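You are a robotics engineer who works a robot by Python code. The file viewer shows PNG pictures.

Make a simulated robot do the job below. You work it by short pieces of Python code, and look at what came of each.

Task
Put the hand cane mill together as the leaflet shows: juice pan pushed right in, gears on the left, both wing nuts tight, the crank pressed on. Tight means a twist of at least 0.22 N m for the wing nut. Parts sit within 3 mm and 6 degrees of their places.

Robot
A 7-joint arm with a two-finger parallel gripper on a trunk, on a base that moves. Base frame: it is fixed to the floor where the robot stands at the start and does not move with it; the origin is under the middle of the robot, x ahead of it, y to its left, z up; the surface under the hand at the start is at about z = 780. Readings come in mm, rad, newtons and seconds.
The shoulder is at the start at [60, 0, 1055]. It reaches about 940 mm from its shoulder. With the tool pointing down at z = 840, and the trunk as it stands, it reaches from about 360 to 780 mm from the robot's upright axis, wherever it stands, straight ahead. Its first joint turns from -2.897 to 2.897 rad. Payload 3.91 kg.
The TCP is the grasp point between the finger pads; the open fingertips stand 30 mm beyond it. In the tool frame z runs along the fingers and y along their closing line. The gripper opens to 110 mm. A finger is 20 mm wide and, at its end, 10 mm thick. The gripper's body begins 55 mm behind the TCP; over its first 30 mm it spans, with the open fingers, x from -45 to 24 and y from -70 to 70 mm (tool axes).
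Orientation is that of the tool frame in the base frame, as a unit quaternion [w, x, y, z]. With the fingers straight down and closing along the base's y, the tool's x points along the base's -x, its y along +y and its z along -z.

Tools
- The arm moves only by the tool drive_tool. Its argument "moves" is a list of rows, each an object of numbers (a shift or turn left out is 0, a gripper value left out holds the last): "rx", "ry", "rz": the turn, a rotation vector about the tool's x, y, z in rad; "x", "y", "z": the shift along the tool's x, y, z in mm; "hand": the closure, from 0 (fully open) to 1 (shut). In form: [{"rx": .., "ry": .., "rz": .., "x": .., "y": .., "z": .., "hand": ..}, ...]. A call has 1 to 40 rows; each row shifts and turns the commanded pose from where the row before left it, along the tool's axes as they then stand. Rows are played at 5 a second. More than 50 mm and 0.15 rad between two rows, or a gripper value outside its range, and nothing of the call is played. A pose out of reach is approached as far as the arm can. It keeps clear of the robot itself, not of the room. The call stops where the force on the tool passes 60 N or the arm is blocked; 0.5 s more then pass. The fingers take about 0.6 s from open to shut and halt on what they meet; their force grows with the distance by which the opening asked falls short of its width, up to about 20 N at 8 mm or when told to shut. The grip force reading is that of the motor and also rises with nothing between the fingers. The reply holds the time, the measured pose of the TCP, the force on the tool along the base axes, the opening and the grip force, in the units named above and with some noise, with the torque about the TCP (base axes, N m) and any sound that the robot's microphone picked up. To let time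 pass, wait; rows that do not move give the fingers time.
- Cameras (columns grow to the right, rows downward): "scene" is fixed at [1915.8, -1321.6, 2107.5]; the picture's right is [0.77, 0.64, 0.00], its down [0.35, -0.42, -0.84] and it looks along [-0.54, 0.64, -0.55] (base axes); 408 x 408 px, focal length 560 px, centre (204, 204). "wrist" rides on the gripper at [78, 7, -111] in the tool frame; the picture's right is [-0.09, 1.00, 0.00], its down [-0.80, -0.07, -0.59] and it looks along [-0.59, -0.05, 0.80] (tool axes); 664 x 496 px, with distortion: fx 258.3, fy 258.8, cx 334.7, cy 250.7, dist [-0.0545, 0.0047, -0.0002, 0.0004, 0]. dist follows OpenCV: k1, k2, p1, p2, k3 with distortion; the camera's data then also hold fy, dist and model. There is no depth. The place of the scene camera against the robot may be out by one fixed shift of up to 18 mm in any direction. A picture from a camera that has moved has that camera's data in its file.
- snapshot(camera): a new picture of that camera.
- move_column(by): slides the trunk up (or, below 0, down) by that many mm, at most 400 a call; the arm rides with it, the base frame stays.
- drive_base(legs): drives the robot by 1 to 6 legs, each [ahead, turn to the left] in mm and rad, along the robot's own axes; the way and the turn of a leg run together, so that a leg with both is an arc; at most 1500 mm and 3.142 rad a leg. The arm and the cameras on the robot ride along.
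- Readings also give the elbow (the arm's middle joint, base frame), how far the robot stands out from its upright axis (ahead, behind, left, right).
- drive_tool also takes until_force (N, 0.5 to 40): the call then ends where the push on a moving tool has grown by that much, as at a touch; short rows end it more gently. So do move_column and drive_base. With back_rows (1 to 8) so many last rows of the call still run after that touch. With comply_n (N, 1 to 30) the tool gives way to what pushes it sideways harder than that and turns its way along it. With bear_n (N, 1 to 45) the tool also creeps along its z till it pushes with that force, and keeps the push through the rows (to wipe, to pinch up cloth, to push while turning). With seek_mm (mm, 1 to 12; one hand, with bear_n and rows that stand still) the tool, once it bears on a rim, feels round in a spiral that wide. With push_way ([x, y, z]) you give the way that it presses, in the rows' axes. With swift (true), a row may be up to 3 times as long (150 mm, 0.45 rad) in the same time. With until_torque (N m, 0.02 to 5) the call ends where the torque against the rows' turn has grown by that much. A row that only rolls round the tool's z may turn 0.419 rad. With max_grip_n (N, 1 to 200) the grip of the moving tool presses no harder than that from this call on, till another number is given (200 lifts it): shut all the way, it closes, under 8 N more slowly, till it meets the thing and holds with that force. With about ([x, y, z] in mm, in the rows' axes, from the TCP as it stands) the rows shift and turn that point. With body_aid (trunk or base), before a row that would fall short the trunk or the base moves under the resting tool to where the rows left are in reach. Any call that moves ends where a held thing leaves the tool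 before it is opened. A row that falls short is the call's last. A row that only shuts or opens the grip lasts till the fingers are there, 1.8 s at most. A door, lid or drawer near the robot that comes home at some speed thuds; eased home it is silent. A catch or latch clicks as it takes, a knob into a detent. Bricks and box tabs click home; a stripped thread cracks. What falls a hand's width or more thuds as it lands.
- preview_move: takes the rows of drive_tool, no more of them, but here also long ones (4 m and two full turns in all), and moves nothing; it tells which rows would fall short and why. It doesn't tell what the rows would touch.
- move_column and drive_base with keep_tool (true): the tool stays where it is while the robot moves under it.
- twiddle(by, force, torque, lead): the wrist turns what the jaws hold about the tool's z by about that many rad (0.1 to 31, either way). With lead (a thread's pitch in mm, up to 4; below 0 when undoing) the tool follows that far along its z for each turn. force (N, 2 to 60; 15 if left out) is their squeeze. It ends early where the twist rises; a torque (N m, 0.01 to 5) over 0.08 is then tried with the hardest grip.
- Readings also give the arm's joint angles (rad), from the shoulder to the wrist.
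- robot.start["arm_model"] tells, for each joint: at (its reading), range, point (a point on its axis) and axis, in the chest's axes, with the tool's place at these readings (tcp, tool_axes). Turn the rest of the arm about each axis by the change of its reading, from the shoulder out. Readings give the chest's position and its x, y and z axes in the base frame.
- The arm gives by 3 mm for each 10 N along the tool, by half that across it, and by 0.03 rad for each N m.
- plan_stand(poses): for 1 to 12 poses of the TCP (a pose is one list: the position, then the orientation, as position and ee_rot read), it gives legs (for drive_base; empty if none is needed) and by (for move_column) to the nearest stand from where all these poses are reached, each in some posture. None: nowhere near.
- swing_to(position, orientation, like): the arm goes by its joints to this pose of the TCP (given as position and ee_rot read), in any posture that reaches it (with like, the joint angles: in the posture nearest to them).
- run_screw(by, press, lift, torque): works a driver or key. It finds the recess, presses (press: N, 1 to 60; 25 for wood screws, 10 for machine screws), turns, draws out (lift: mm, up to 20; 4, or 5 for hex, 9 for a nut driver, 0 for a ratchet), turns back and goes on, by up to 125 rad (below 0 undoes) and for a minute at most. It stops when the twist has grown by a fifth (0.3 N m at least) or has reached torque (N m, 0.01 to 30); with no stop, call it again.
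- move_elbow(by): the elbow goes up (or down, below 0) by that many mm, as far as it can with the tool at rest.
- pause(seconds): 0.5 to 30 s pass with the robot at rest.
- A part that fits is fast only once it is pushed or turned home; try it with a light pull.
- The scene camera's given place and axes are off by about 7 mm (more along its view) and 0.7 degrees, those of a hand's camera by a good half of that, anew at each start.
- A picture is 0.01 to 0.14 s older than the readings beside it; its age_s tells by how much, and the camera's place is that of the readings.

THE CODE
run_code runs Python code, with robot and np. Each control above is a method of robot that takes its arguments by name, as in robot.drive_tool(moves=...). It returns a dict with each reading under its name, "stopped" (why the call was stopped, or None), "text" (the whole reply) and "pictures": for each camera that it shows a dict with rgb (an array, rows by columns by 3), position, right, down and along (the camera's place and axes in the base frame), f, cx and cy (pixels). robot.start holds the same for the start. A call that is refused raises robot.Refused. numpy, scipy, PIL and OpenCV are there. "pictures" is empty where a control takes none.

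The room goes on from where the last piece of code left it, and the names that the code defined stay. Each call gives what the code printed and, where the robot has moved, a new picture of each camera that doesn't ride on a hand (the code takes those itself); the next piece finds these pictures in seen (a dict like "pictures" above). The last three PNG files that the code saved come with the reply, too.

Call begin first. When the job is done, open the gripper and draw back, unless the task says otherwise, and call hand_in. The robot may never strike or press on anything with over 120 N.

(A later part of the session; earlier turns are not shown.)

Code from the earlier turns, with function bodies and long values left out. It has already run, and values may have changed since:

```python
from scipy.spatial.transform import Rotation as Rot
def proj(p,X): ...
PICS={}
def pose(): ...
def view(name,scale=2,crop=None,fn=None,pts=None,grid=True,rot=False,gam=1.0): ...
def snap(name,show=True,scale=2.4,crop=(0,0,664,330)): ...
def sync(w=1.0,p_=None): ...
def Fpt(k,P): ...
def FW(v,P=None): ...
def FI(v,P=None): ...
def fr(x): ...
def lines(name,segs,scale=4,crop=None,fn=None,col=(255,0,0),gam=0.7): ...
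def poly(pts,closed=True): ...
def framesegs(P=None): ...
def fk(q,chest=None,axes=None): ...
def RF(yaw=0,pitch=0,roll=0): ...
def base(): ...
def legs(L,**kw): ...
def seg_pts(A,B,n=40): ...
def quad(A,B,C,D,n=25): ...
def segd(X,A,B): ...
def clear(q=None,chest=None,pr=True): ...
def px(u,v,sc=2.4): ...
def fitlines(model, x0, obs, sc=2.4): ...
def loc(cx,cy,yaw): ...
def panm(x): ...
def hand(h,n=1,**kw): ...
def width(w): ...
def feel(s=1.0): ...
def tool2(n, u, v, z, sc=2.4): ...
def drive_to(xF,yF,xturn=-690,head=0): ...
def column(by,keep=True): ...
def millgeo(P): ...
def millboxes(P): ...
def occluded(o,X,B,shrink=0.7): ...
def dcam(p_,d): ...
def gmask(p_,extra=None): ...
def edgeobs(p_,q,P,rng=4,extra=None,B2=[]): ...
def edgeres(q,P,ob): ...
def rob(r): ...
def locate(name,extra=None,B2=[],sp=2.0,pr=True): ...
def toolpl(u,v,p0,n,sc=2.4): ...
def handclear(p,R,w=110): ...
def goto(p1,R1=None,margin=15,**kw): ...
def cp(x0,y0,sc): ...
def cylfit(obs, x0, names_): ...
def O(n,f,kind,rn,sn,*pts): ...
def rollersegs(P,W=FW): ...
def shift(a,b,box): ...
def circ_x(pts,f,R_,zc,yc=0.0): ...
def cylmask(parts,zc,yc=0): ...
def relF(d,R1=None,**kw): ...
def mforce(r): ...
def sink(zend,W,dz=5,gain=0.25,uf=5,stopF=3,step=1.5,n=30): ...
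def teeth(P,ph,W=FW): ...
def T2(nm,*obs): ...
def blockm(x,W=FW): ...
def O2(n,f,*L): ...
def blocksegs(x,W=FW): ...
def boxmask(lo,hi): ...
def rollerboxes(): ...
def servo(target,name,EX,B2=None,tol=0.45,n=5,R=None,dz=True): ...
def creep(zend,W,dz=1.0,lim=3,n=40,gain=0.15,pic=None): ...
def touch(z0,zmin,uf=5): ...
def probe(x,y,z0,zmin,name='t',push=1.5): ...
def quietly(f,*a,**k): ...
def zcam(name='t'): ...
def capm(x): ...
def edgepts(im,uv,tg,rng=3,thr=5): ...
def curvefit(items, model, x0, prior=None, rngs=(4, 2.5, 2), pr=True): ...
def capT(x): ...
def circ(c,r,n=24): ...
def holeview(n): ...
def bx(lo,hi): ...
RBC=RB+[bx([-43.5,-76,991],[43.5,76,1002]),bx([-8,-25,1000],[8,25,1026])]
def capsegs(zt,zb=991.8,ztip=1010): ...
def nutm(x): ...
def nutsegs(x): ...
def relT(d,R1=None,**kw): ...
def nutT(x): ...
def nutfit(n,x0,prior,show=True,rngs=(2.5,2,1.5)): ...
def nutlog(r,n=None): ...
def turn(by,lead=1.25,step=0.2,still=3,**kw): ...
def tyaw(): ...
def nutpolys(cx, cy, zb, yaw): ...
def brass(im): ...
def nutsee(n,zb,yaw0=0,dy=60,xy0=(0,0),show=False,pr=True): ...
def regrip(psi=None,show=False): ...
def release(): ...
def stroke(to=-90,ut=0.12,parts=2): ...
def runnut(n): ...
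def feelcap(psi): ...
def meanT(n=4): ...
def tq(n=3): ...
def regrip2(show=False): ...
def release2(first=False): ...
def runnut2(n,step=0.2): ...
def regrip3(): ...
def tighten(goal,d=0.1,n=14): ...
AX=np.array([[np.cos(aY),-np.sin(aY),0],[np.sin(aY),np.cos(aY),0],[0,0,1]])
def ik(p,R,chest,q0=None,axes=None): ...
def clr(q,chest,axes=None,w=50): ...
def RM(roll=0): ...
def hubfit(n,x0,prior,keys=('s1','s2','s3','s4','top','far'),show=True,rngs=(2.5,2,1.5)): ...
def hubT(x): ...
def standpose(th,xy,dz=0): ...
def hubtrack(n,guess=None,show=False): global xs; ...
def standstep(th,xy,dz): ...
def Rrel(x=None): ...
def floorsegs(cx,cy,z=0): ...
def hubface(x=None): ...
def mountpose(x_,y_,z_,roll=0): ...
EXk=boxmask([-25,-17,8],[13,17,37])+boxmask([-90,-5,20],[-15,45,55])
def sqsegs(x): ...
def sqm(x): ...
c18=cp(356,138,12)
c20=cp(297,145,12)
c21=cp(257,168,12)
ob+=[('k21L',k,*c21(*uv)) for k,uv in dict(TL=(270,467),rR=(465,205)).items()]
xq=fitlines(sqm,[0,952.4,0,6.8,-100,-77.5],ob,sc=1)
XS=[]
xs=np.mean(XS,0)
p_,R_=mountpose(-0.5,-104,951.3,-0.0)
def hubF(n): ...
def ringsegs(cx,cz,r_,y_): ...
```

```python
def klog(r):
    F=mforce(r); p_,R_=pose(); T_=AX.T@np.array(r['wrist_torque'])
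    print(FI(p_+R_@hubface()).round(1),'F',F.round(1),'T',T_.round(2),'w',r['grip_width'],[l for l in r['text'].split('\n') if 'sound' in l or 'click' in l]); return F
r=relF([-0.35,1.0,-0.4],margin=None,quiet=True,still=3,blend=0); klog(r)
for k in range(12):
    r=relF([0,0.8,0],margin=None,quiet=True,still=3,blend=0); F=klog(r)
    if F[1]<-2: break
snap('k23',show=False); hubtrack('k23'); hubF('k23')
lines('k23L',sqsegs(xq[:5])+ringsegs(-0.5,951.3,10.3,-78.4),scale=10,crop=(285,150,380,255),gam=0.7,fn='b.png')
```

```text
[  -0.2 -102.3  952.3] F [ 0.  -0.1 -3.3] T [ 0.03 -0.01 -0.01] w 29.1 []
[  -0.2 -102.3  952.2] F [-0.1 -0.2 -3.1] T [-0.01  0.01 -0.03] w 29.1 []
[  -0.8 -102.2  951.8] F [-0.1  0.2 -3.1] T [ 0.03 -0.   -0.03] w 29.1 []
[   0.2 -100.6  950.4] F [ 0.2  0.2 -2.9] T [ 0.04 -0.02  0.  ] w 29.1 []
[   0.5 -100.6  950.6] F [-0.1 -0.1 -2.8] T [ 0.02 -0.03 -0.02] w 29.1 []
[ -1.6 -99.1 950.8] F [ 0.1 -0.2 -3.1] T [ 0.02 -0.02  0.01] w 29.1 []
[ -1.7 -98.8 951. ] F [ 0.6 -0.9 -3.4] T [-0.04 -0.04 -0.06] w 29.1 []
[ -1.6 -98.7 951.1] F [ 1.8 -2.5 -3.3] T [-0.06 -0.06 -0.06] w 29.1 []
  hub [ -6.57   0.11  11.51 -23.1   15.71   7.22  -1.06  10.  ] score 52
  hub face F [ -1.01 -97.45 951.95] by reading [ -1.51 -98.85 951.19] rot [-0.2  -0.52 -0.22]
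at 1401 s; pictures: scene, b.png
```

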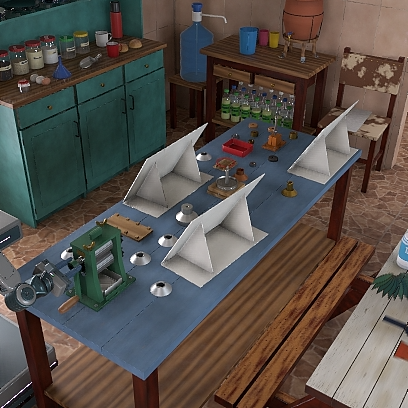

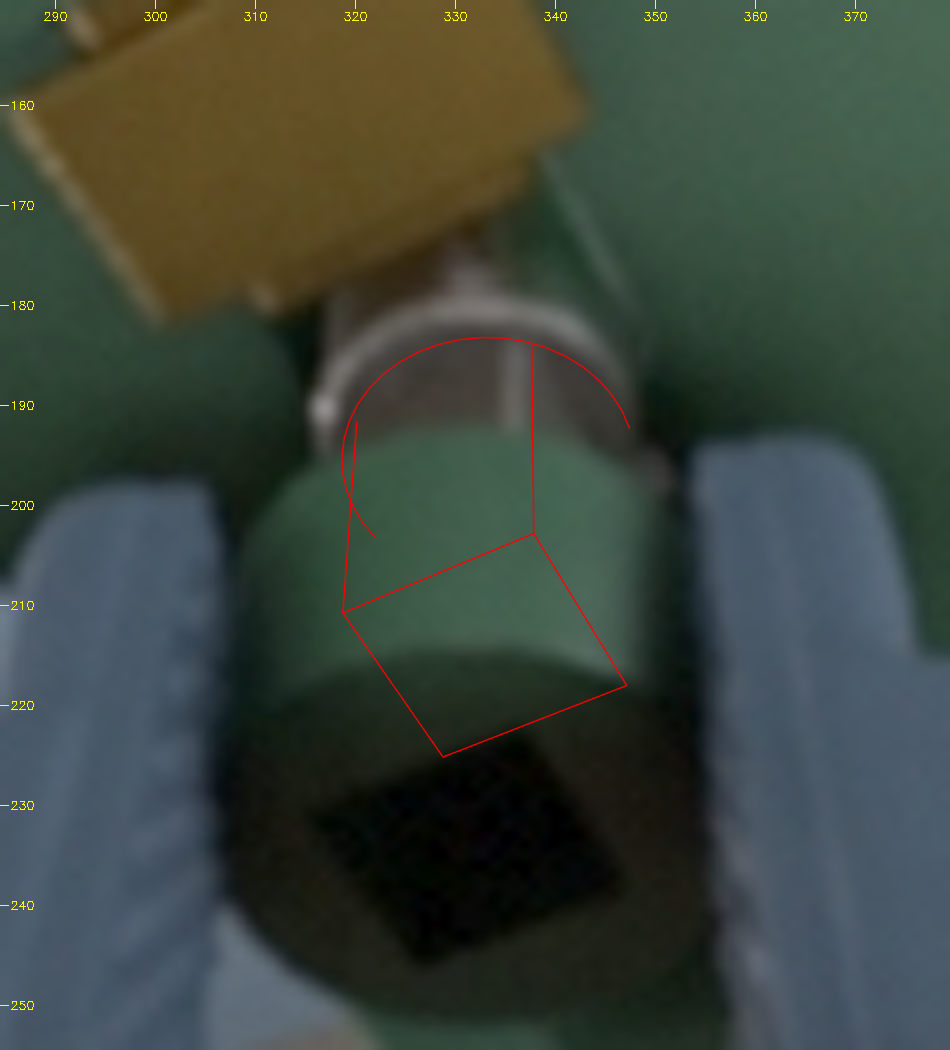

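```python
for d in[(0.5,0,0),(0.4,0,0),(0,0,-0.5),(0,0.5,0)]:
    r=relF(d,margin=None,quiet=True,still=3,blend=0); print(d,end=' '); F=klog(r)
snap('k24',show=False); hubtrack('k24'); hubF('k24'); print(shift('k23','k24',(290,150,345,185)),shift('k23','k24',(312,176,348,191)))
```

```text
(0.5, 0, 0) [ -0.1 -98.2 951.7] F [ 1.5 -3.5 -2.4] T [-0.02 -0.05 -0.05] w 29.1 []
(0.4, 0, 0) [ -0.1 -98.1 951.7] F [ 0.9 -3.6 -2.4] T [-0.04 -0.03 -0.06] w 29.1 []
(0, 0, -0.5) [ -0.1 -98.1 951.7] F [ 1.5 -3.4 -2.5] T [-0.   -0.02 -0.04] w 29.1 []
(0, 0.5, 0) [ -0.1 -98.1 951.8] F [ 0.4 -4.3 -1. ] T [ 0.04 -0.05 -0.01] w 29.1 []
  hub [ -6.41   0.1   11.24 -23.14  15.71   7.22  -1.1   10.07] score 54
  hub face F [ -0.25 -97.2  951.68] by reading [  0.01 -98.31 951.97] rot [ 0.05 -0.67 -0.15]
(-0.23, 1.45, 0.949) (-0.08, 1.35, 0.94)
at 1405 s; pictures: scene
```

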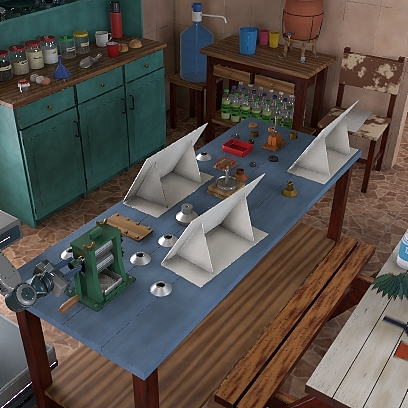

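```python
for d in[(0.7,0,0),(0.7,0,0),(-1.4,0,0),(-0.7,0,0),(-0.7,0,0),(1.4,0,0),(0,0,-0.7),(0,0,-0.7),(0,0,1.4),(0,0,0.7),(0,0,0.7),(0,0,-1.4)]:
    r=relF(d,margin=None,quiet=True,still=3,blend=0); print(d,end=' '); F=klog(r)
    snap('k25',show=False); print('      ',shift('k24','k25',(290,150,345,185)),shift('k24','k25',(312,176,348,191)))
    if np.abs(F-[0,0,-3.1]).max()>12: break
hubtrack('k25'); hubF('k25')
```

```text
(0.7, 0, 0) [  0.  -98.3 952. ] F [ 0.4 -4.5 -1. ] T [ 0.03 -0.04  0.  ] w 29.1 []
       (-0.01, 0.04, 0.989) (-0.07, 0.03, 0.99)
(0.7, 0, 0) [  0.3 -95.  952.5] F [-0.8 -0.7 -1. ] T [ 0.08 -0.02  0.05] w 29.1 []
       (-0.78, 2.58, 0.955) (-0.9, 2.59, 0.935)
(-1.4, 0, 0) [ -0.4 -97.3 952.9] F [1.2 1.2 0.5] T [ 0.11 -0.04 -0.03] w 29.1 []
       (-0.2, 1.98, 0.966) (-0.23, 1.88, 0.961)
(-0.7, 0, 0) [ -0.4 -97.2 952.9] F [3.8 0.7 0.7] T [ 0.14 -0.06 -0.08] w 29.1 []
       (-0.28, 1.97, 0.969) (-0.29, 1.88, 0.958)
(-0.7, 0, 0) [ -0.4 -97.2 952.8] F [5.6 1.  0.7] T [ 0.15 -0.1  -0.18] w 29.1 []
       (-0.32, 1.98, 0.968) (-0.31, 1.87, 0.953)
(1.4, 0, 0) [ -0.2 -97.2 952.8] F [3.5 0.5 0.5] T [ 0.11 -0.09 -0.12] w 29.1 []
       (-0.27, 1.93, 0.97) (-0.29, 1.84, 0.957)
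(0, 0, -0.7) [ -0.3 -97.2 952.9] F [3.6 0.2 2.7] T [ 0.16 -0.11 -0.11] w 29.1 []
       (-0.18, 1.92, 0.974) (-0.3, 1.81, 0.951)
(0, 0, -0.7) [ -0.3 -97.2 952.9] F [ 3.7 -0.   2.8] T [ 0.13 -0.08 -0.11] w 29.2 []
       (-0.17, 1.94, 0.977) (-0.26, 1.85, 0.959)
(0, 0, 1.4) [ -0.3 -97.2 952.9] F [3.6 0.2 0.4] T [ 0.13 -0.07 -0.08] w 29.1 []
       (-0.22, 1.88, 0.972) (-0.28, 1.79, 0.956)
(0, 0, 0.7) [ -0.3 -97.4 952.9] F [ 2.2  1.2 -2. ] T [ 0.07 -0.04 -0.06] w 29.1 []
       (-0.21, 1.71, 0.967) (-0.34, 1.61, 0.936)
(0, 0, 0.7) [ -0.3 -97.5 952.8] F [ 3.4  0.9 -2.1] T [ 0.06 -0.07 -0.08] w 29.1 []
       (-0.25, 1.78, 0.969) (-0.24, 1.71, 0.962)
(0, 0, -1.4) [ -0.3 -97.4 952.9] F [2.7 1.  0.4] T [ 0.09 -0.07 -0.05] w 29.1 []
       (-0.12, 1.68, 0.966) (-0.13, 1.66, 0.956)
  hub [ -6.35   0.07  11.16 -23.56  15.71   7.22  -1.05  10.06] score 55
  hub face F [ -0.23 -95.46 952.89] by reading [ -0.34 -97.52 952.99] rot [ 0.19 -0.96 -0.15]
at 1416 s; pictures: scene
```

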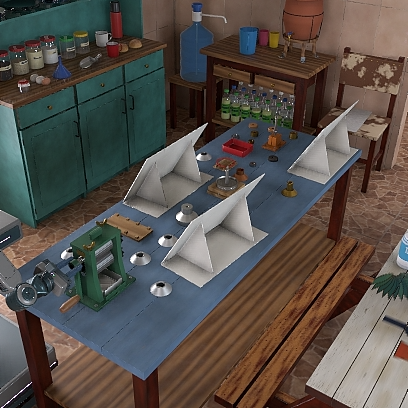

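```python
W0=np.array([0,0,-3.15])
r=relF([0.9,0,0.9],margin=None,quiet=True,still=3,blend=0); F=klog(r)
def pushon(n,lim,dy=1.0):
    global F
    for k in range(n):
        e=F-W0; c=np.clip(0.2*e*(np.abs(e)>1.0),-0.6,0.6)
        r=relF([c[0],dy,c[2]],margin=None,quiet=True,still=3,blend=0); F=klog(r)
        if F[1]<-lim or np.abs(e[[0,2]]).max()>10: break
pushon(22,8)
snap('k26',show=False); hubtrack('k26',show=True); hubF('k26')
```

```text
[ -0.2 -97.7 953. ] F [ 0.1  0.2 -2.6] T [ 0.03 -0.04 -0.02] w 29.1 []
[ -0.4 -96.9 952.9] F [ 0.3 -0.4 -1.5] T [ 0.05 -0.03  0.  ] w 29.1 []
[  1.  -95.1 953.2] F [ 0.1 -0.1 -3.1] T [-0.01  0.03  0.  ] w 29.1 []
[ -0.7 -93.3 953.7] F [ 0.5  0.4 -3.3] T [-0.04  0.   -0.03] w 29.1 []
[ -0.6 -93.7 953.9] F [ 0.1 -0.5 -3.3] T [-0.04 -0.04  0.01] w 29.1 []
[  0.  -92.6 954.4] F [ 0.2 -0.5 -3.8] T [-0.04  0.    0.01] w 29.1 []
[  0.4 -91.1 953.8] F [ 0.3 -0.4 -3.9] T [-0.03 -0.04  0.  ] w 29.1 []
[  0.9 -89.9 953.2] F [-0.1 -0.5 -4.2] T [-0.02 -0.05  0.03] w 29.1 []
[ -1.4 -87.2 953.1] F [ 0.1 -0.4 -3.9] T [-0.   -0.04 -0.01] w 29.1 []
[ -1.4 -87.2 953.1] F [ 0.   0.1 -3.9] T [-0.   -0.02 -0.02] w 29.1 []
[ -0.3 -86.7 954.1] F [-0.6 -0.7 -4.4] T [-0.02 -0.03  0.  ] w 29.1 []
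[ -0.8 -87.5 952.4] F [ 0.1  0.2 -2.8] T [-0.03  0.    0.  ] w 29.1 []
[  0.4 -85.1 953.7] F [-1.  -0.1 -3. ] T [ 0.02 -0.02 -0.04] w 29.1 []
[  0.1 -85.1 952.9] F [ 0.4 -0.3 -1.9] T [ 0.01 -0.01 -0.01] w 29.1 []
[ -0.4 -83.6 952.8] F [ 0.3 -0.4 -3.2] T [ 0.01 -0.01 -0.02] w 29.1 []
[ -0.8 -81.9 953.7] F [-0.3 -0.4 -3. ] T [-0.01 -0.04 -0.01] w 29.1 []
[ -0.8 -81.9 953.7] F [-0.1  0.  -3.3] T [ 0.01 -0.    0.04] w 29.1 []
[  1.5 -79.8 953. ] F [-0.   0.2 -3.3] T [-0.04  0.01  0.02] w 29.1 []
[  1.5 -79.9 952.9] F [-0.3  0.2 -3.2] T [0.03 0.01 0.  ] w 29.1 []
[  0.  -79.4 953.2] F [-0.2 -0.4 -3.8] T [-0.   -0.01 -0.05] w 29.1 []
[  0.4 -79.9 952.8] F [-1.1 -3.8 -4.7] T [-0.16 -0.01 -0.34] w 29.2 []
[  0.3 -79.9 952.8] F [-1.  -5.7 -3.1] T [-0.12 -0.09 -0.32] w 29.2 []
[  0.3 -80.  952.7] F [-2.1 -7.3 -3. ] T [-0.18 -0.06 -0.28] w 29.2 []
  hub [ -7.26  -0.33  11.54 -22.73  15.71   7.22  -2.14  13.02] score 47
  hub face F [  0.07 -78.44 952.39] by reading [  0.35 -79.78 952.82] rot [ 1.89 -0.27 -2.65]
at 1437 s; pictures: scene, k26_o.png
```

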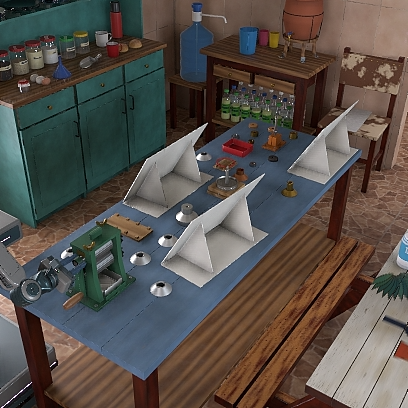

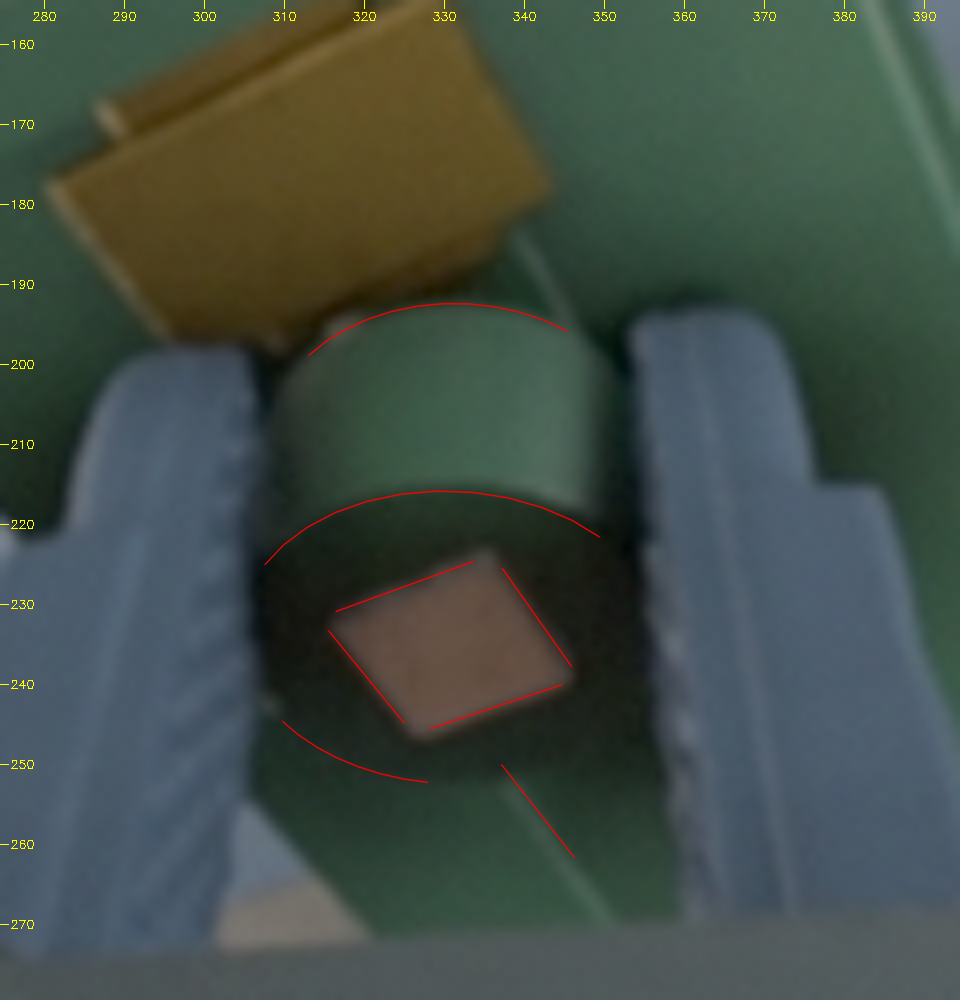

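```python
for k in range(7):
    r=relF([0,1.0,0],margin=None,quiet=True,still=3,blend=0); F=klog(r)
    if F[1]<-20: break
print(r['text'])
snap('k27',show=False); print(shift('k26','k27',(290,160,345,190)),shift('k26','k27',(312,220,350,250)))
print('pull')
for k in range(14):
    r=relF([0,-1.0,0],margin=None,quiet=True,still=3,blend=0); F=klog(r)
    if F[1]>5: break
    if FI(pose()[0]+pose()[1]@hubface())[1]<-82.5: break
snap('k28',show=False); print(shift('k26','k28',(290,160,345,190)),shift('k26','k28',(312,220,350,250)))
view('k28',scale=8,crop=(275,155,395,280),gam=0.7)
```

```text
[  0.3 -79.8 952.9] F [-0.3 -9.2 -0.3] T [-0.25  0.03 -0.13] w 29.2 []
[  0.3 -79.7 952.9] F [ -3.  -10.7   0.2] T [-0.21 -0.06 -0.19] w 29.2 []
[  0.3 -79.7 952.9] F [ -1.5 -11.4  -0.5] T [-0.15 -0.01 -0.23] w 29.2 []
[  0.3 -79.7 952.9] F [ -2.1 -14.2  -0.1] T [-0.17 -0.01 -0.14] w 29.2 []
[  0.3 -79.7 952.9] F [ -1.3 -15.4   0.1] T [-0.16  0.03 -0.13] w 29.2 []
[ -0.5 -77.5 952.5] F [ -3.1 -13.8  -0.2] T [-0.2   0.04 -0.15] w 29.2 []
[ -0.5 -77.4 952.4] F [ -3.1 -13.6  -2.9] T [-0.23  0.01 -0.16] w 29.2 []
time: 1443.8
position: [733.6, -489.1, 960.1]
ee_rot: [-0.567, 0.599, 0.471, 0.312]
force: [-1.6, -14.0, -2.7]
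mean force: [-1.85, -13.83, -2.91]
wrist_torque: [-0.23, -0.01, -0.16]
grip_width: 29.2
gripper_force: 19.9
joint angles: [0.468, 0.953, 0.401, 1.604, 1.026, 1.375, 1.105]
elbow: [522.9, -737.3, 1243.1]
joints allow a turn about the tool's z of: [1.92, -5.411]
trunk travel left (down, up): [-496.0, 114.0]
robot x, y, heading: [152.3, -636.0, 0.083]
stands out: [667.0, 258.0, 258.0, 258.0]
chest position: [151.4, -631.0, 1052.2]
chest axes: [[0.9966, 0.0825, 0.0], [-0.0825, 0.9966, 0.0014], [0.0001, -0.0014, 1.0]]
(0.16, 2.2, 0.965) (0.1, 3.19, 0.991)
pull
[ -0.5 -77.4 952.4] F [ -2.6 -14.1  -2.7] T [-0.22  0.01 -0.16] w 29.2 []
[ -0.5 -77.4 952.4] F [ -1.9 -11.7  -2.2] T [-0.21 -0.   -0.2 ] w 29.2 []
[ -0.5 -77.4 952.4] F [ -2.9 -10.5  -2.8] T [-0.29 -0.   -0.16] w 29.2 []
[ -0.5 -77.4 952.4] F [-0.8 -8.9 -2.8] T [-0.16 -0.07 -0.29] w 29.2 []
[ -0.6 -77.4 952.4] F [-1.8 -8.2 -2.6] T [-0.19 -0.04 -0.26] w 29.2 []
[ -0.5 -77.4 952.4] F [-1.4 -5.5 -2.9] T [-0.1  -0.06 -0.34] w 29.2 []
[ -0.6 -77.4 952.4] F [-2.2 -4.2 -2.8] T [-0.16 -0.06 -0.29] w 29.2 []
[ -0.6 -77.4 952.4] F [-0.7 -2.3  0.1] T [-0.22 -0.08 -0.4 ] w 29.2 []
[ -0.5 -77.4 952.4] F [-0.  -1.5  1.2] T [-0.21  0.07 -0.34] w 29.2 []
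[ -0.5 -77.4 952.4] F [1.7 1.6 1.5] T [-0.15 -0.01 -0.25] w 29.2 []
[ -0.5 -77.4 952.5] F [0.1 3.  1.8] T [-0.12 -0.09 -0.32] w 29.2 []
[ -0.5 -77.4 952.5] F [1.  5.6 1.8] T [-0.19  0.03 -0.27] w 29.2 []
(0.21, 2.24, 0.964) (0.01, 3.08, 0.995)
at 1455 s; pictures: scene, k28.png
```

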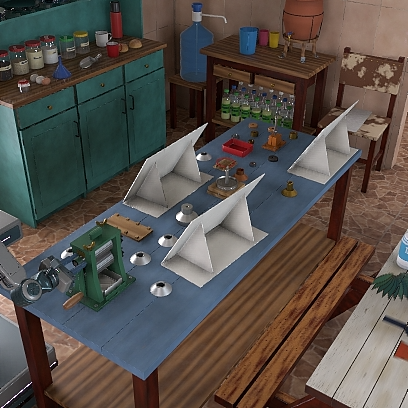

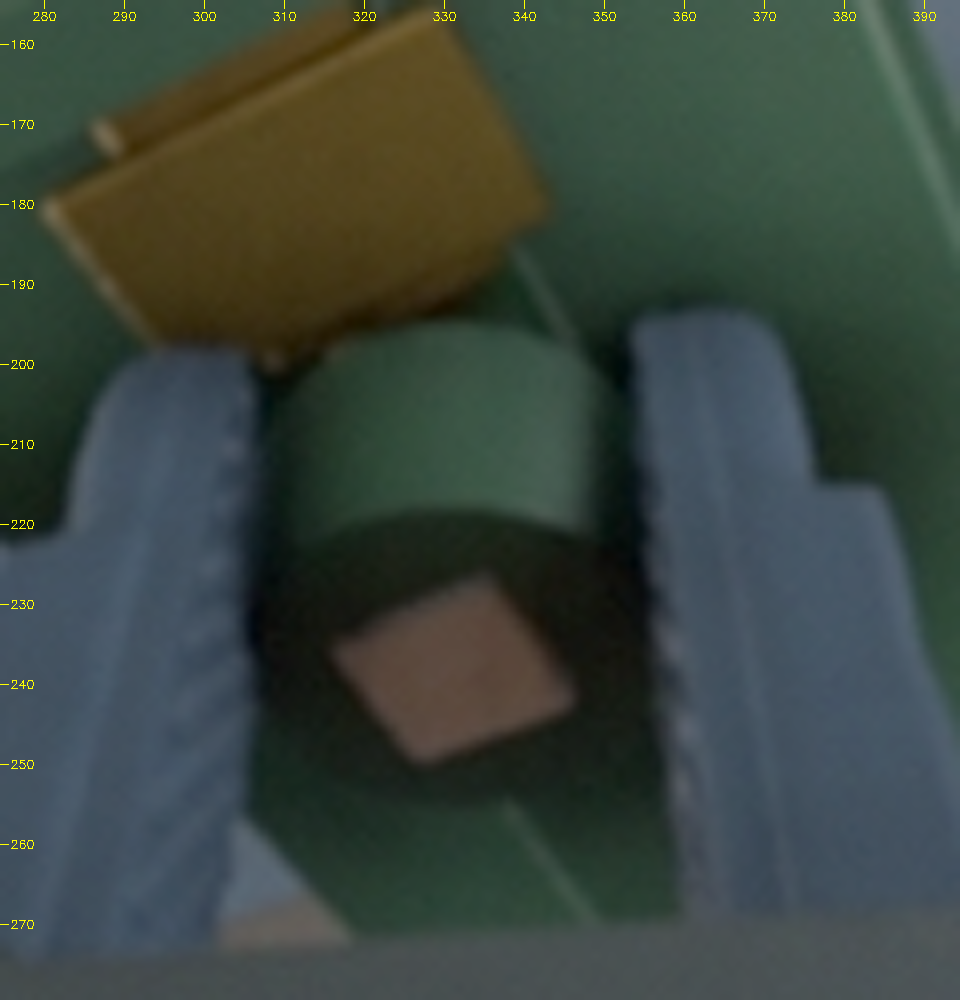

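```python
r=relF([0,2.0,0],margin=None,quiet=True,still=3,blend=0); F=klog(r)
r=hand(width(42),3); sync(); klog(r)
snap('k29',show=False); hubtrack('k29',show=False)
t,Rt=locate('k29',EXk,RBC); print(FI(t+Rt@hubface()).round(2))
view('k29',scale=8,crop=(275,155,395,280),gam=0.7)
r=hand(1.0,2,max_grip_n=6); r=hand(1.0,3,max_grip_n=200); F=klog(r); snap('k30',show=False)
for k in range(8):
    r=relF([0,-1.0,0],margin=None,quiet=True,still=3,blend=0); F=klog(r)
    if F[1]>6: break
snap('k31',show=False); print(shift('k30','k31',(290,160,345,190)),shift('k30','k31',(312,220,350,250)))
```

```text
[ -0.4 -77.4 952.5] F [1.4 2.9 1.5] T [-0.04  0.   -0.22] w 29.2 []
t 1457.1 pos [733.6, -488.9, 959.9] q [-0.568, 0.599, 0.47, 0.313] F [-0.4, -0.3, -0.6] T [0.01, 0.01, 0.01] w 41.5 gf 0.1 stop None
   > mean force: [-0.08, 0.27, -0.48]
   > joints allow a turn about the tool's z of: [1.92, -5.411]
[ -0.4 -77.2 952.3] F [-0.1  0.3 -0.5] T [0.01 0.01 0.01] w 41.5 []
  hub [ -7.81  -0.48   8.92 -22.66  15.71   7.22  -2.56  12.63] score 50
k29 n 10 med|r| 0.33 d [-0.5  1.6 -0. ] [ 0.01  0.   -0.02] sd [0.61 0.83 2.  ] TCP(mill) [   2.83 -106.43  959.46] read [   2.42 -108.22  959.9 ]
[ -0.1  -78.05 951.68]
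t 1458.9 pos [733.5, -488.9, 959.8] q [-0.568, 0.599, 0.469, 0.313] F [-0.8, -0.2, 0.4] T [0.0, 0.02, -0.04] w 29.6 gf 4.8 stop None
   > mean force: [-0.31, 0.09, 0.39]
   > joints allow a turn about the tool's z of: [1.92, -5.411]
t 1459.8 pos [733.4, -488.9, 959.8] q [-0.568, 0.599, 0.469, 0.313] F [-0.9, -0.3, 1.2] T [-0.13, 0.09, -0.03] w 29.5 gf 19.9 stop None
   > mean force: [-0.58, 0.14, 0.42]
   > joints allow a turn about the tool's z of: [1.92, -5.411]
[ -0.7 -79.8 952. ] F [-0.6  0.2  0.4] T [-0.12  0.1  -0.03] w 29.5 []
[ -0.6 -79.9 952. ] F [1.4 3.4 0.9] T [-0.15  0.06 -0.43] w 29.5 []
[ -0.6 -79.9 952.1] F [2.8 6.  0.6] T [-0.15  0.05 -0.44] w 29.5 []
[ -0.6 -79.9 952. ] F [2.3 6.9 0.8] T [-0.18  0.03 -0.43] w 29.5 []
(0.09, -0.02, 0.973) (-0.06, -0.13, 0.995)
at 1463 s; pictures: scene, k29.png
```

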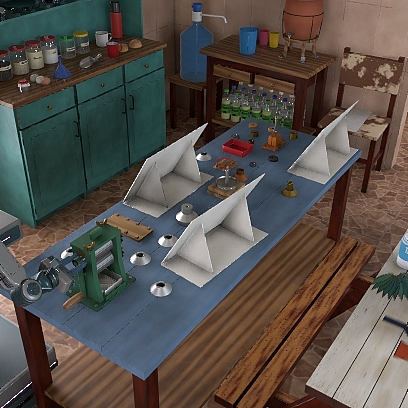

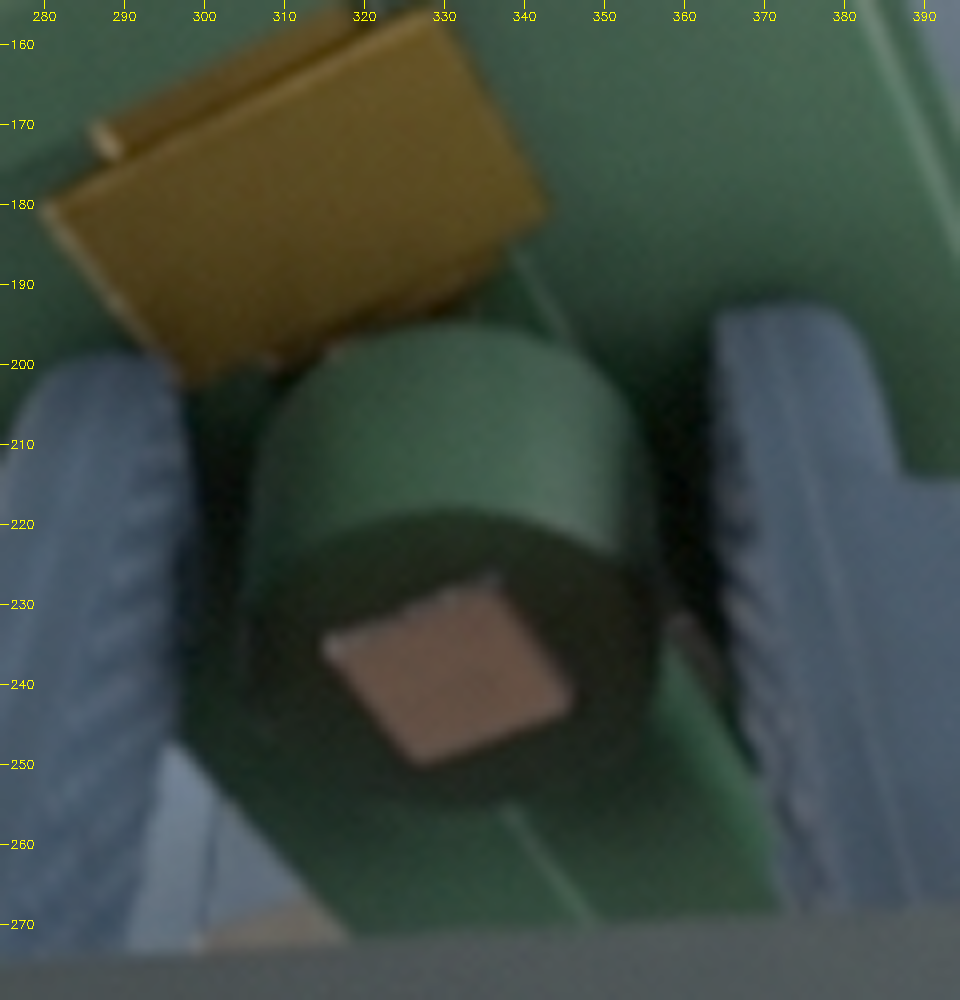

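```python
relF([0,2.5,0],margin=None,quiet=True,still=2,blend=0)
r=hand(width(44),2); sync()
relF([0,-35,0],step=6,margin=None,quiet=True,still=1,blend=0,until_force=5)
goto(FW([0,-140,952.6]),RM(0),step=8,rstep=0.06,margin=None,quiet=True,hand=width(20),still=3); clear()
snap('k32',show=False); t,Rt=locate('k32',None,RBC)
view('k32',scale=2.4,crop=(0,0,664,330),gam=0.8)
lines('k32L',sqsegs([-0.3,952,-0.3,6.8,-99])+ringsegs(-0.3,952,15.7,-99),scale=8,crop=(275,140,395,265),gam=0.7,fn='b.png')
```

```text
t 1464.4 pos [732.2, -490.5, 960.9] q [-0.572, 0.594, 0.472, 0.312] F [-0.2, 0.6, 0.0] T [0.0, -0.05, -0.02] w 44.1 gf 0.1 stop None
   > mean force: [0.62, 0.58, -0.09]
   > joints allow a turn about the tool's z of: [1.92, -5.411]
clear {'mill': ('body', 126)} elbow F [-235. -381. 1212.] q [0.6  1.05 0.48 1.62 1.06 1.41 0.64]
k32 n 25 med|r| 0.09 d [ 0.37  0.39 -0.  ] [ 0.   -0.02 -0.01] sd [0.51 0.59 2.  ] TCP(mill) [   1.18 -138.15  951.75] read [   1.44 -139.85  952.5 ]
at 1468 s; pictures: scene, k32.png, b.png
```

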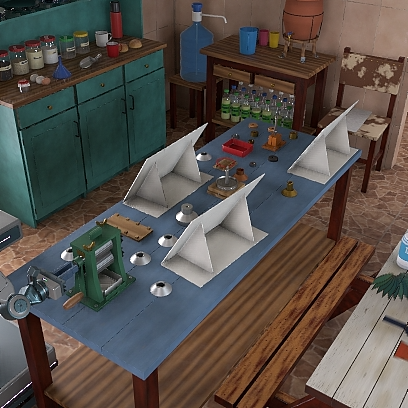

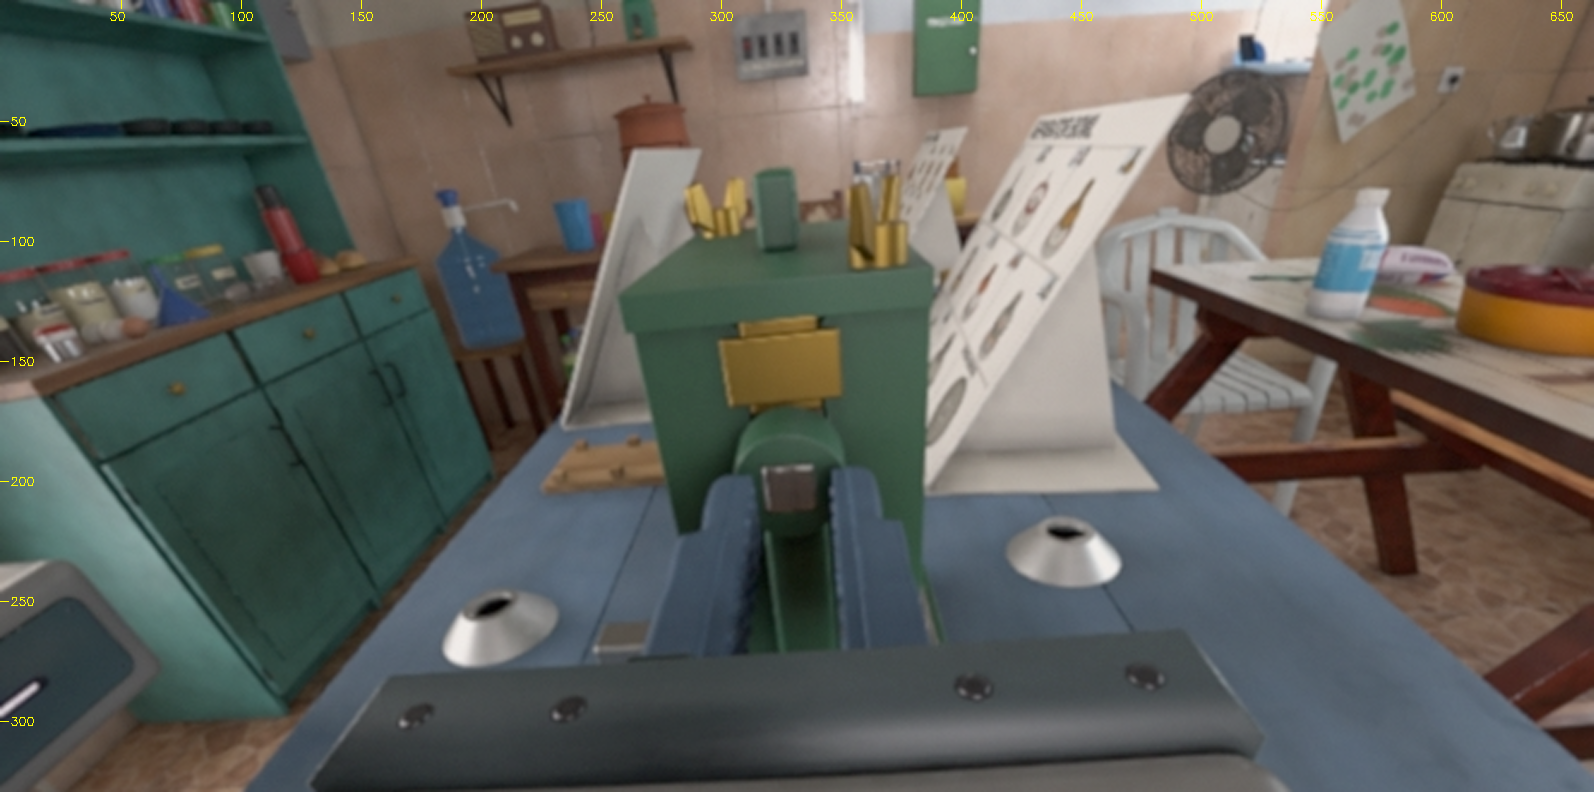

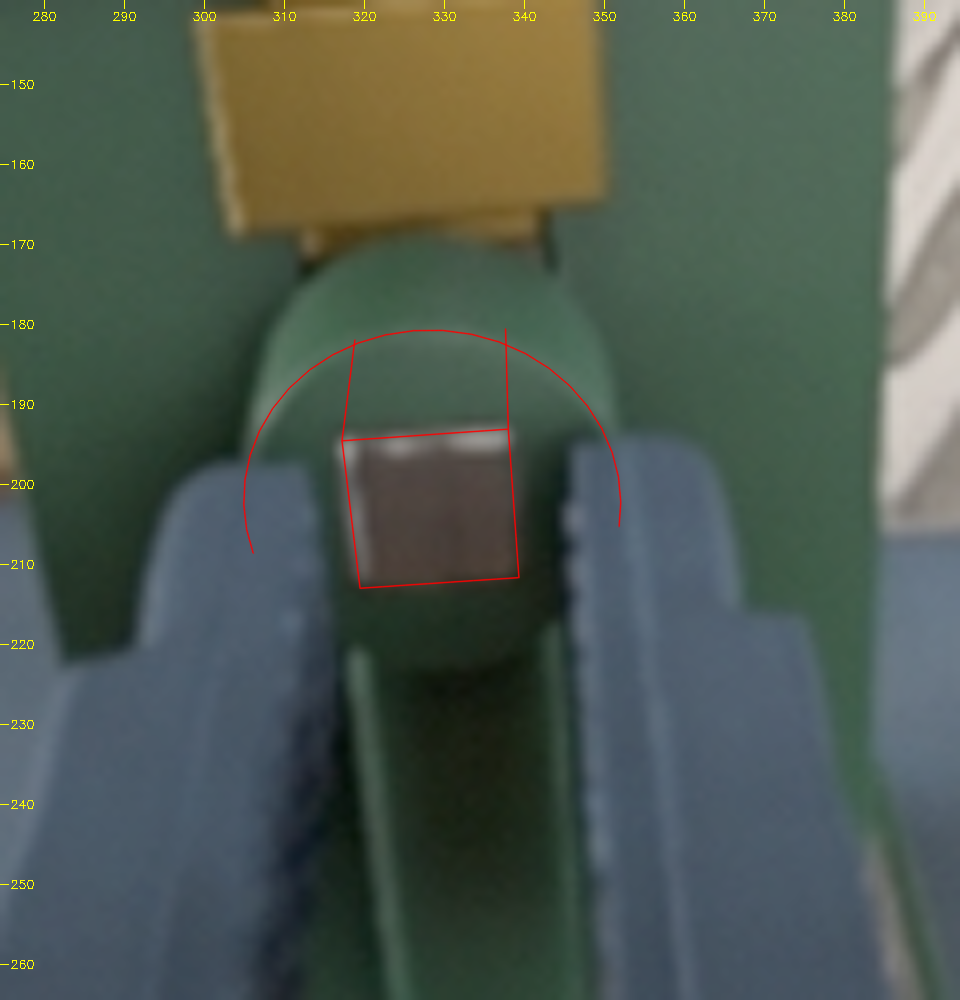

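```python
relF([-1.3,6,0],step=3,margin=None,quiet=True,still=2,blend=0,until_force=4)
n_=0; first=None
for k in range(20):
    r=relF([0,1.2,0],margin=None,quiet=True,still=3,blend=0); F=mforce(r); print(FI(r['position']).round(1),F.round(1),r['wrist_torque'],r['grip_width'],[l for l in r['text'].split('\n') if 'sound' in l or 'click' in l])
    if first is None and F[1]<-2: first=k; snap('k33',show=False)
    if F[1]<-30: break
snap('k34',show=False); print(shift('k33','k34',(296,146,352,174)),shift('k33','k34',(316,192,342,222)))
r=relF([0,-(k-first+2)*1.2,0],step=3,margin=None,quiet=True,still=3,blend=0); print(FI(r['position']).round(1),mforce(r).round(1))
view('k33',scale=8,crop=(275,140,395,265),gam=0.7); view('k34',scale=8,crop=(275,140,395,265),gam=0.7)
```

```text
[   0.8 -132.8  952. ] [-0.2  0.2  0.3] [-0.01, 0.0, -0.01] 19.6 []
[  -0.3 -131.3  952. ] [ 0.2 -0.2 -0. ] [-0.02, 0.01, 0.0] 19.6 []
[  -0.3 -130.2  953.2] [-0.2 -2.1 -0.8] [-0.04, -0.03, 0.03] 19.7 []
[  -0.4 -130.2  953.2] [-0.  -4.6  0.1] [0.02, 0.0, 0.05] 19.4 []
[  -0.3 -130.1  953.2] [-0.4 -6.6 -0.2] [0.08, 0.01, 0.08] 19.6 []
[  -0.5 -130.   953.2] [ 0.8 -8.4  0.1] [0.08, 0.02, 0.05] 19.1 []
[  -0.4 -130.1  953.1] [ -0.3 -11.    0.2] [0.13, 0.03, 0.11] 19.2 []
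[  -0.4 -130.1  953.1] [ -0.2 -10.7  -0.1] [0.07, -0.02, 0.14] 19.2 []
[  -0.5 -130.   953.1] [  0.3 -13.9   3. ] [0.12, 0.0, 0.13] 19.1 []
[  -0.2 -130.   953.1] [ -0.8 -16.3   3. ] [0.13, -0.02, 0.21] 19.6 []
[  -0.5 -130.   953.1] [  0.6 -18.6   3.4] [0.13, 0.04, 0.22] 19.1 []
[  -0.3 -130.   953.1] [ -1.8 -21.7   3.4] [0.16, 0.07, 0.21] 19.5 []
[  -0.3 -130.   953.1] [ -3.9 -23.1   3.1] [0.17, 0.06, 0.24] 19.5 []
[  -0.3 -130.   953.1] [ -1.6 -25.    4. ] [0.17, 0.04, 0.34] 19.6 []
[  -0.2 -130.   953.1] [ -1.8 -27.    4.1] [0.12, 0.08, 0.38] 19.9 []
[  -0.1 -130.   953. ] [ -2.4 -28.    3.8] [0.06, 0.02, 0.3] 19.9 []
[  -0.2 -130.   953. ] [ -2.7 -31.4   1.6] [0.06, 0.04, 0.33] 19.9 []
(-0.21, 0.42, 0.981) (0.01, 0.02, 0.983)
[   0.5 -132.4  952.7] [ 0.3 -0.4 -0. ]
at 1487 s; pictures: scene, k33.png, k34.png
```

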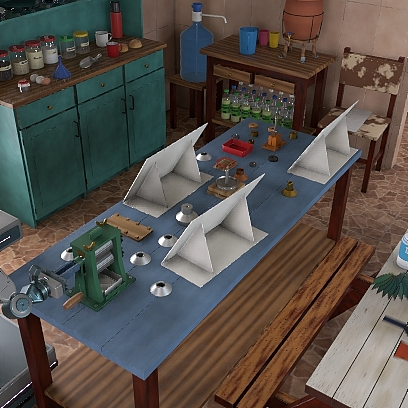

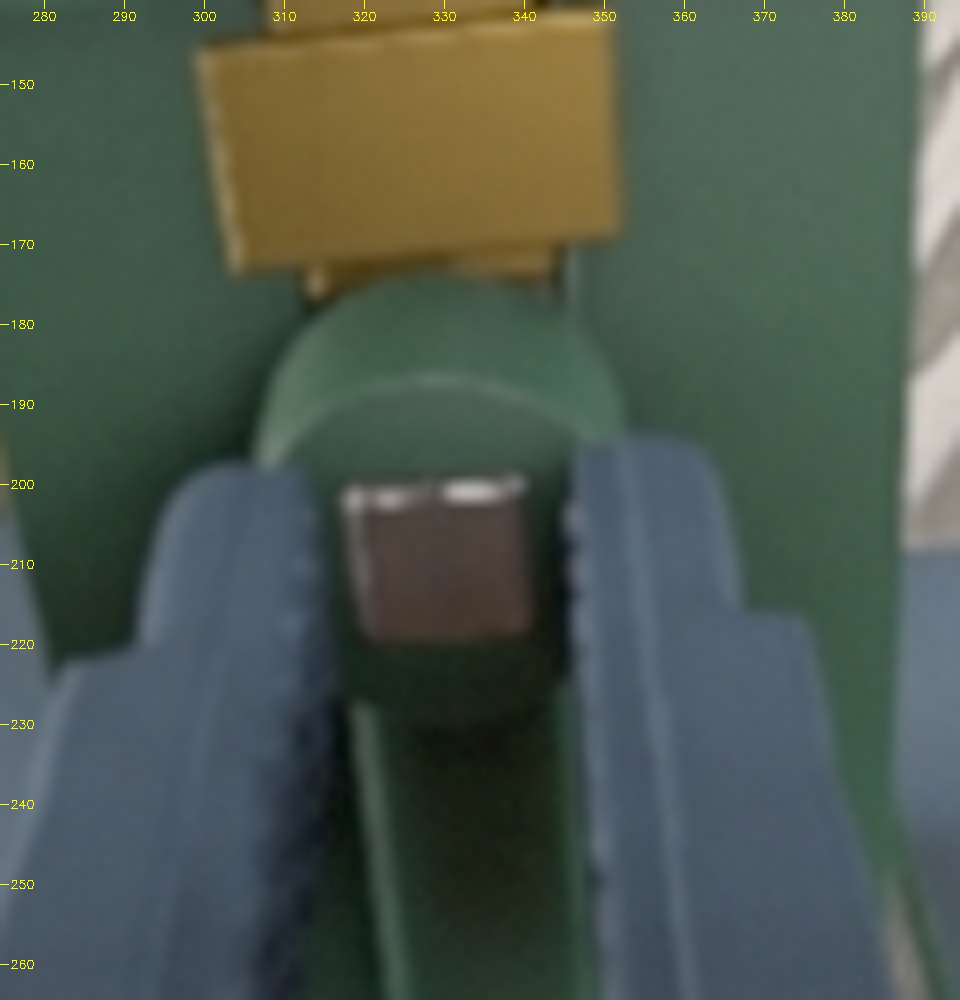

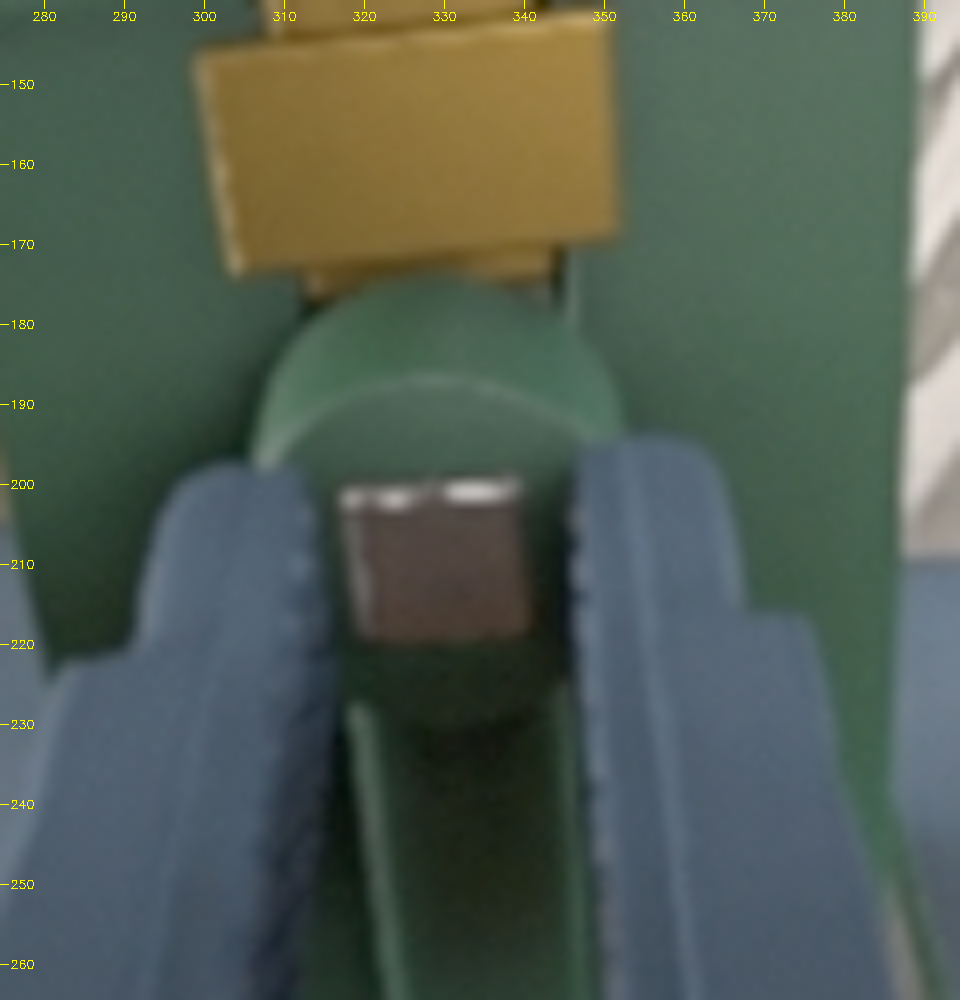

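```python
r=hand(width(44),1); sync()
goto(FW([0,-116,952.8]),RM(0),step=4,margin=None,quiet=True,still=2,blend=0,until_force=4)
r=hand(1.0,4,max_grip_n=8); snap('k35',show=False)
for k in range(9):
    r=relF([0,-1.0,0],margin=None,quiet=True,still=3,blend=0); F=mforce(r); print(FI(r['position']).round(1),F.round(1),r['wrist_torque'],r['grip_width'],r['gripper_force'])
    if F[1]>8: break
snap('k36',show=False); print(shift('k35','k36',(296,156,352,180)),shift('k35','k36',(318,208,342,236)))
r=hand(width(46),2,max_grip_n=200); sync()
goto(FW([0,-140,952.6]),RM(0),step=6,margin=None,quiet=True,still=3,blend=0,until_force=5)
snap('k37',show=False); print('vs before',shift('k32','k37',(296,140,352,168)),shift('k32','k37',(318,176,342,215)))
view('k37',scale=8,crop=(275,140,395,265),gam=0.7)
```

```text
t 1488.1 pos [733.4, -511.4, 952.7] q [-0.522, 0.477, 0.522, 0.477] F [0.3, -0.3, -0.3] T [0.03, 0.0, -0.05] w 43.5 gf 0.1 stop None
   > mean force: [0.06, -0.11, 0.37]
   > joints allow a turn about the tool's z of: [2.443, -4.712]
t 1491.5 pos [731.4, -498.3, 952.5] q [-0.521, 0.478, 0.521, 0.478] F [0.7, 0.2, 0.9] T [0.03, -0.07, -0.12] w 31.7 gf 8.2 stop None
   > mean force: [-0.06, -0.08, 0.31]
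   > joints allow a turn about the tool's z of: [2.443, -4.887]
[  -0.5 -117.8  951.7] [-1.7  1.5  0.3] [0.01, -0.01, -0.05] 31.7 7.8
[  -0.5 -117.8  951.7] [-0.2  3.   0.4] [-0.01, -0.02, 0.05] 31.7 8.6
[  -0.5 -117.8  951.7] [-1.2  3.9  0. ] [-0.03, 0.01, -0.05] 31.7 7.9
[  -0.6 -118.   951.7] [-0.3  6.  -0.2] [-0.01, 0.01, 0.0] 31.7 7.2
[  -0.3 -118.   953.4] [-1.9  6.3 -0.1] [-0.01, 0.01, -0.01] 31.7 7.6
[   0.6 -119.7  952.5] [-0.8  6.3 -0.1] [0.0, 0.03, -0.01] 31.7 8.0
[   0.1 -119.1  952.8] [-0.8  6.2 -0.4] [0.0, 0.02, -0.05] 31.7 8.1
[   0.  -119.2  952.8] [-0.1  6.3  0.1] [-0.02, -0.03, 0.0] 31.7 8.0
[   0.6 -120.8  952.3] [0.3 6.5 0.1] [0.0, -0.01, -0.03] 31.7 7.8
(0.84, -2.56, 0.98) (0.39, -3.53, 0.931)
t 1501.0 pos [732.9, -501.7, 952.1] q [-0.522, 0.476, 0.523, 0.477] F [0.4, -0.8, -1.1] T [0.02, 0.03, -0.03] w 45.8 gf 0.0 stop None
   > mean force: [-0.19, 0.16, 0.16]
   > joints allow a turn about the tool's z of: [2.443, -4.887]
vs before (4.17, -0.34, 0.926) (4.27, -1.93, 0.832)
at 1503 s; pictures: scene, k37.png
```

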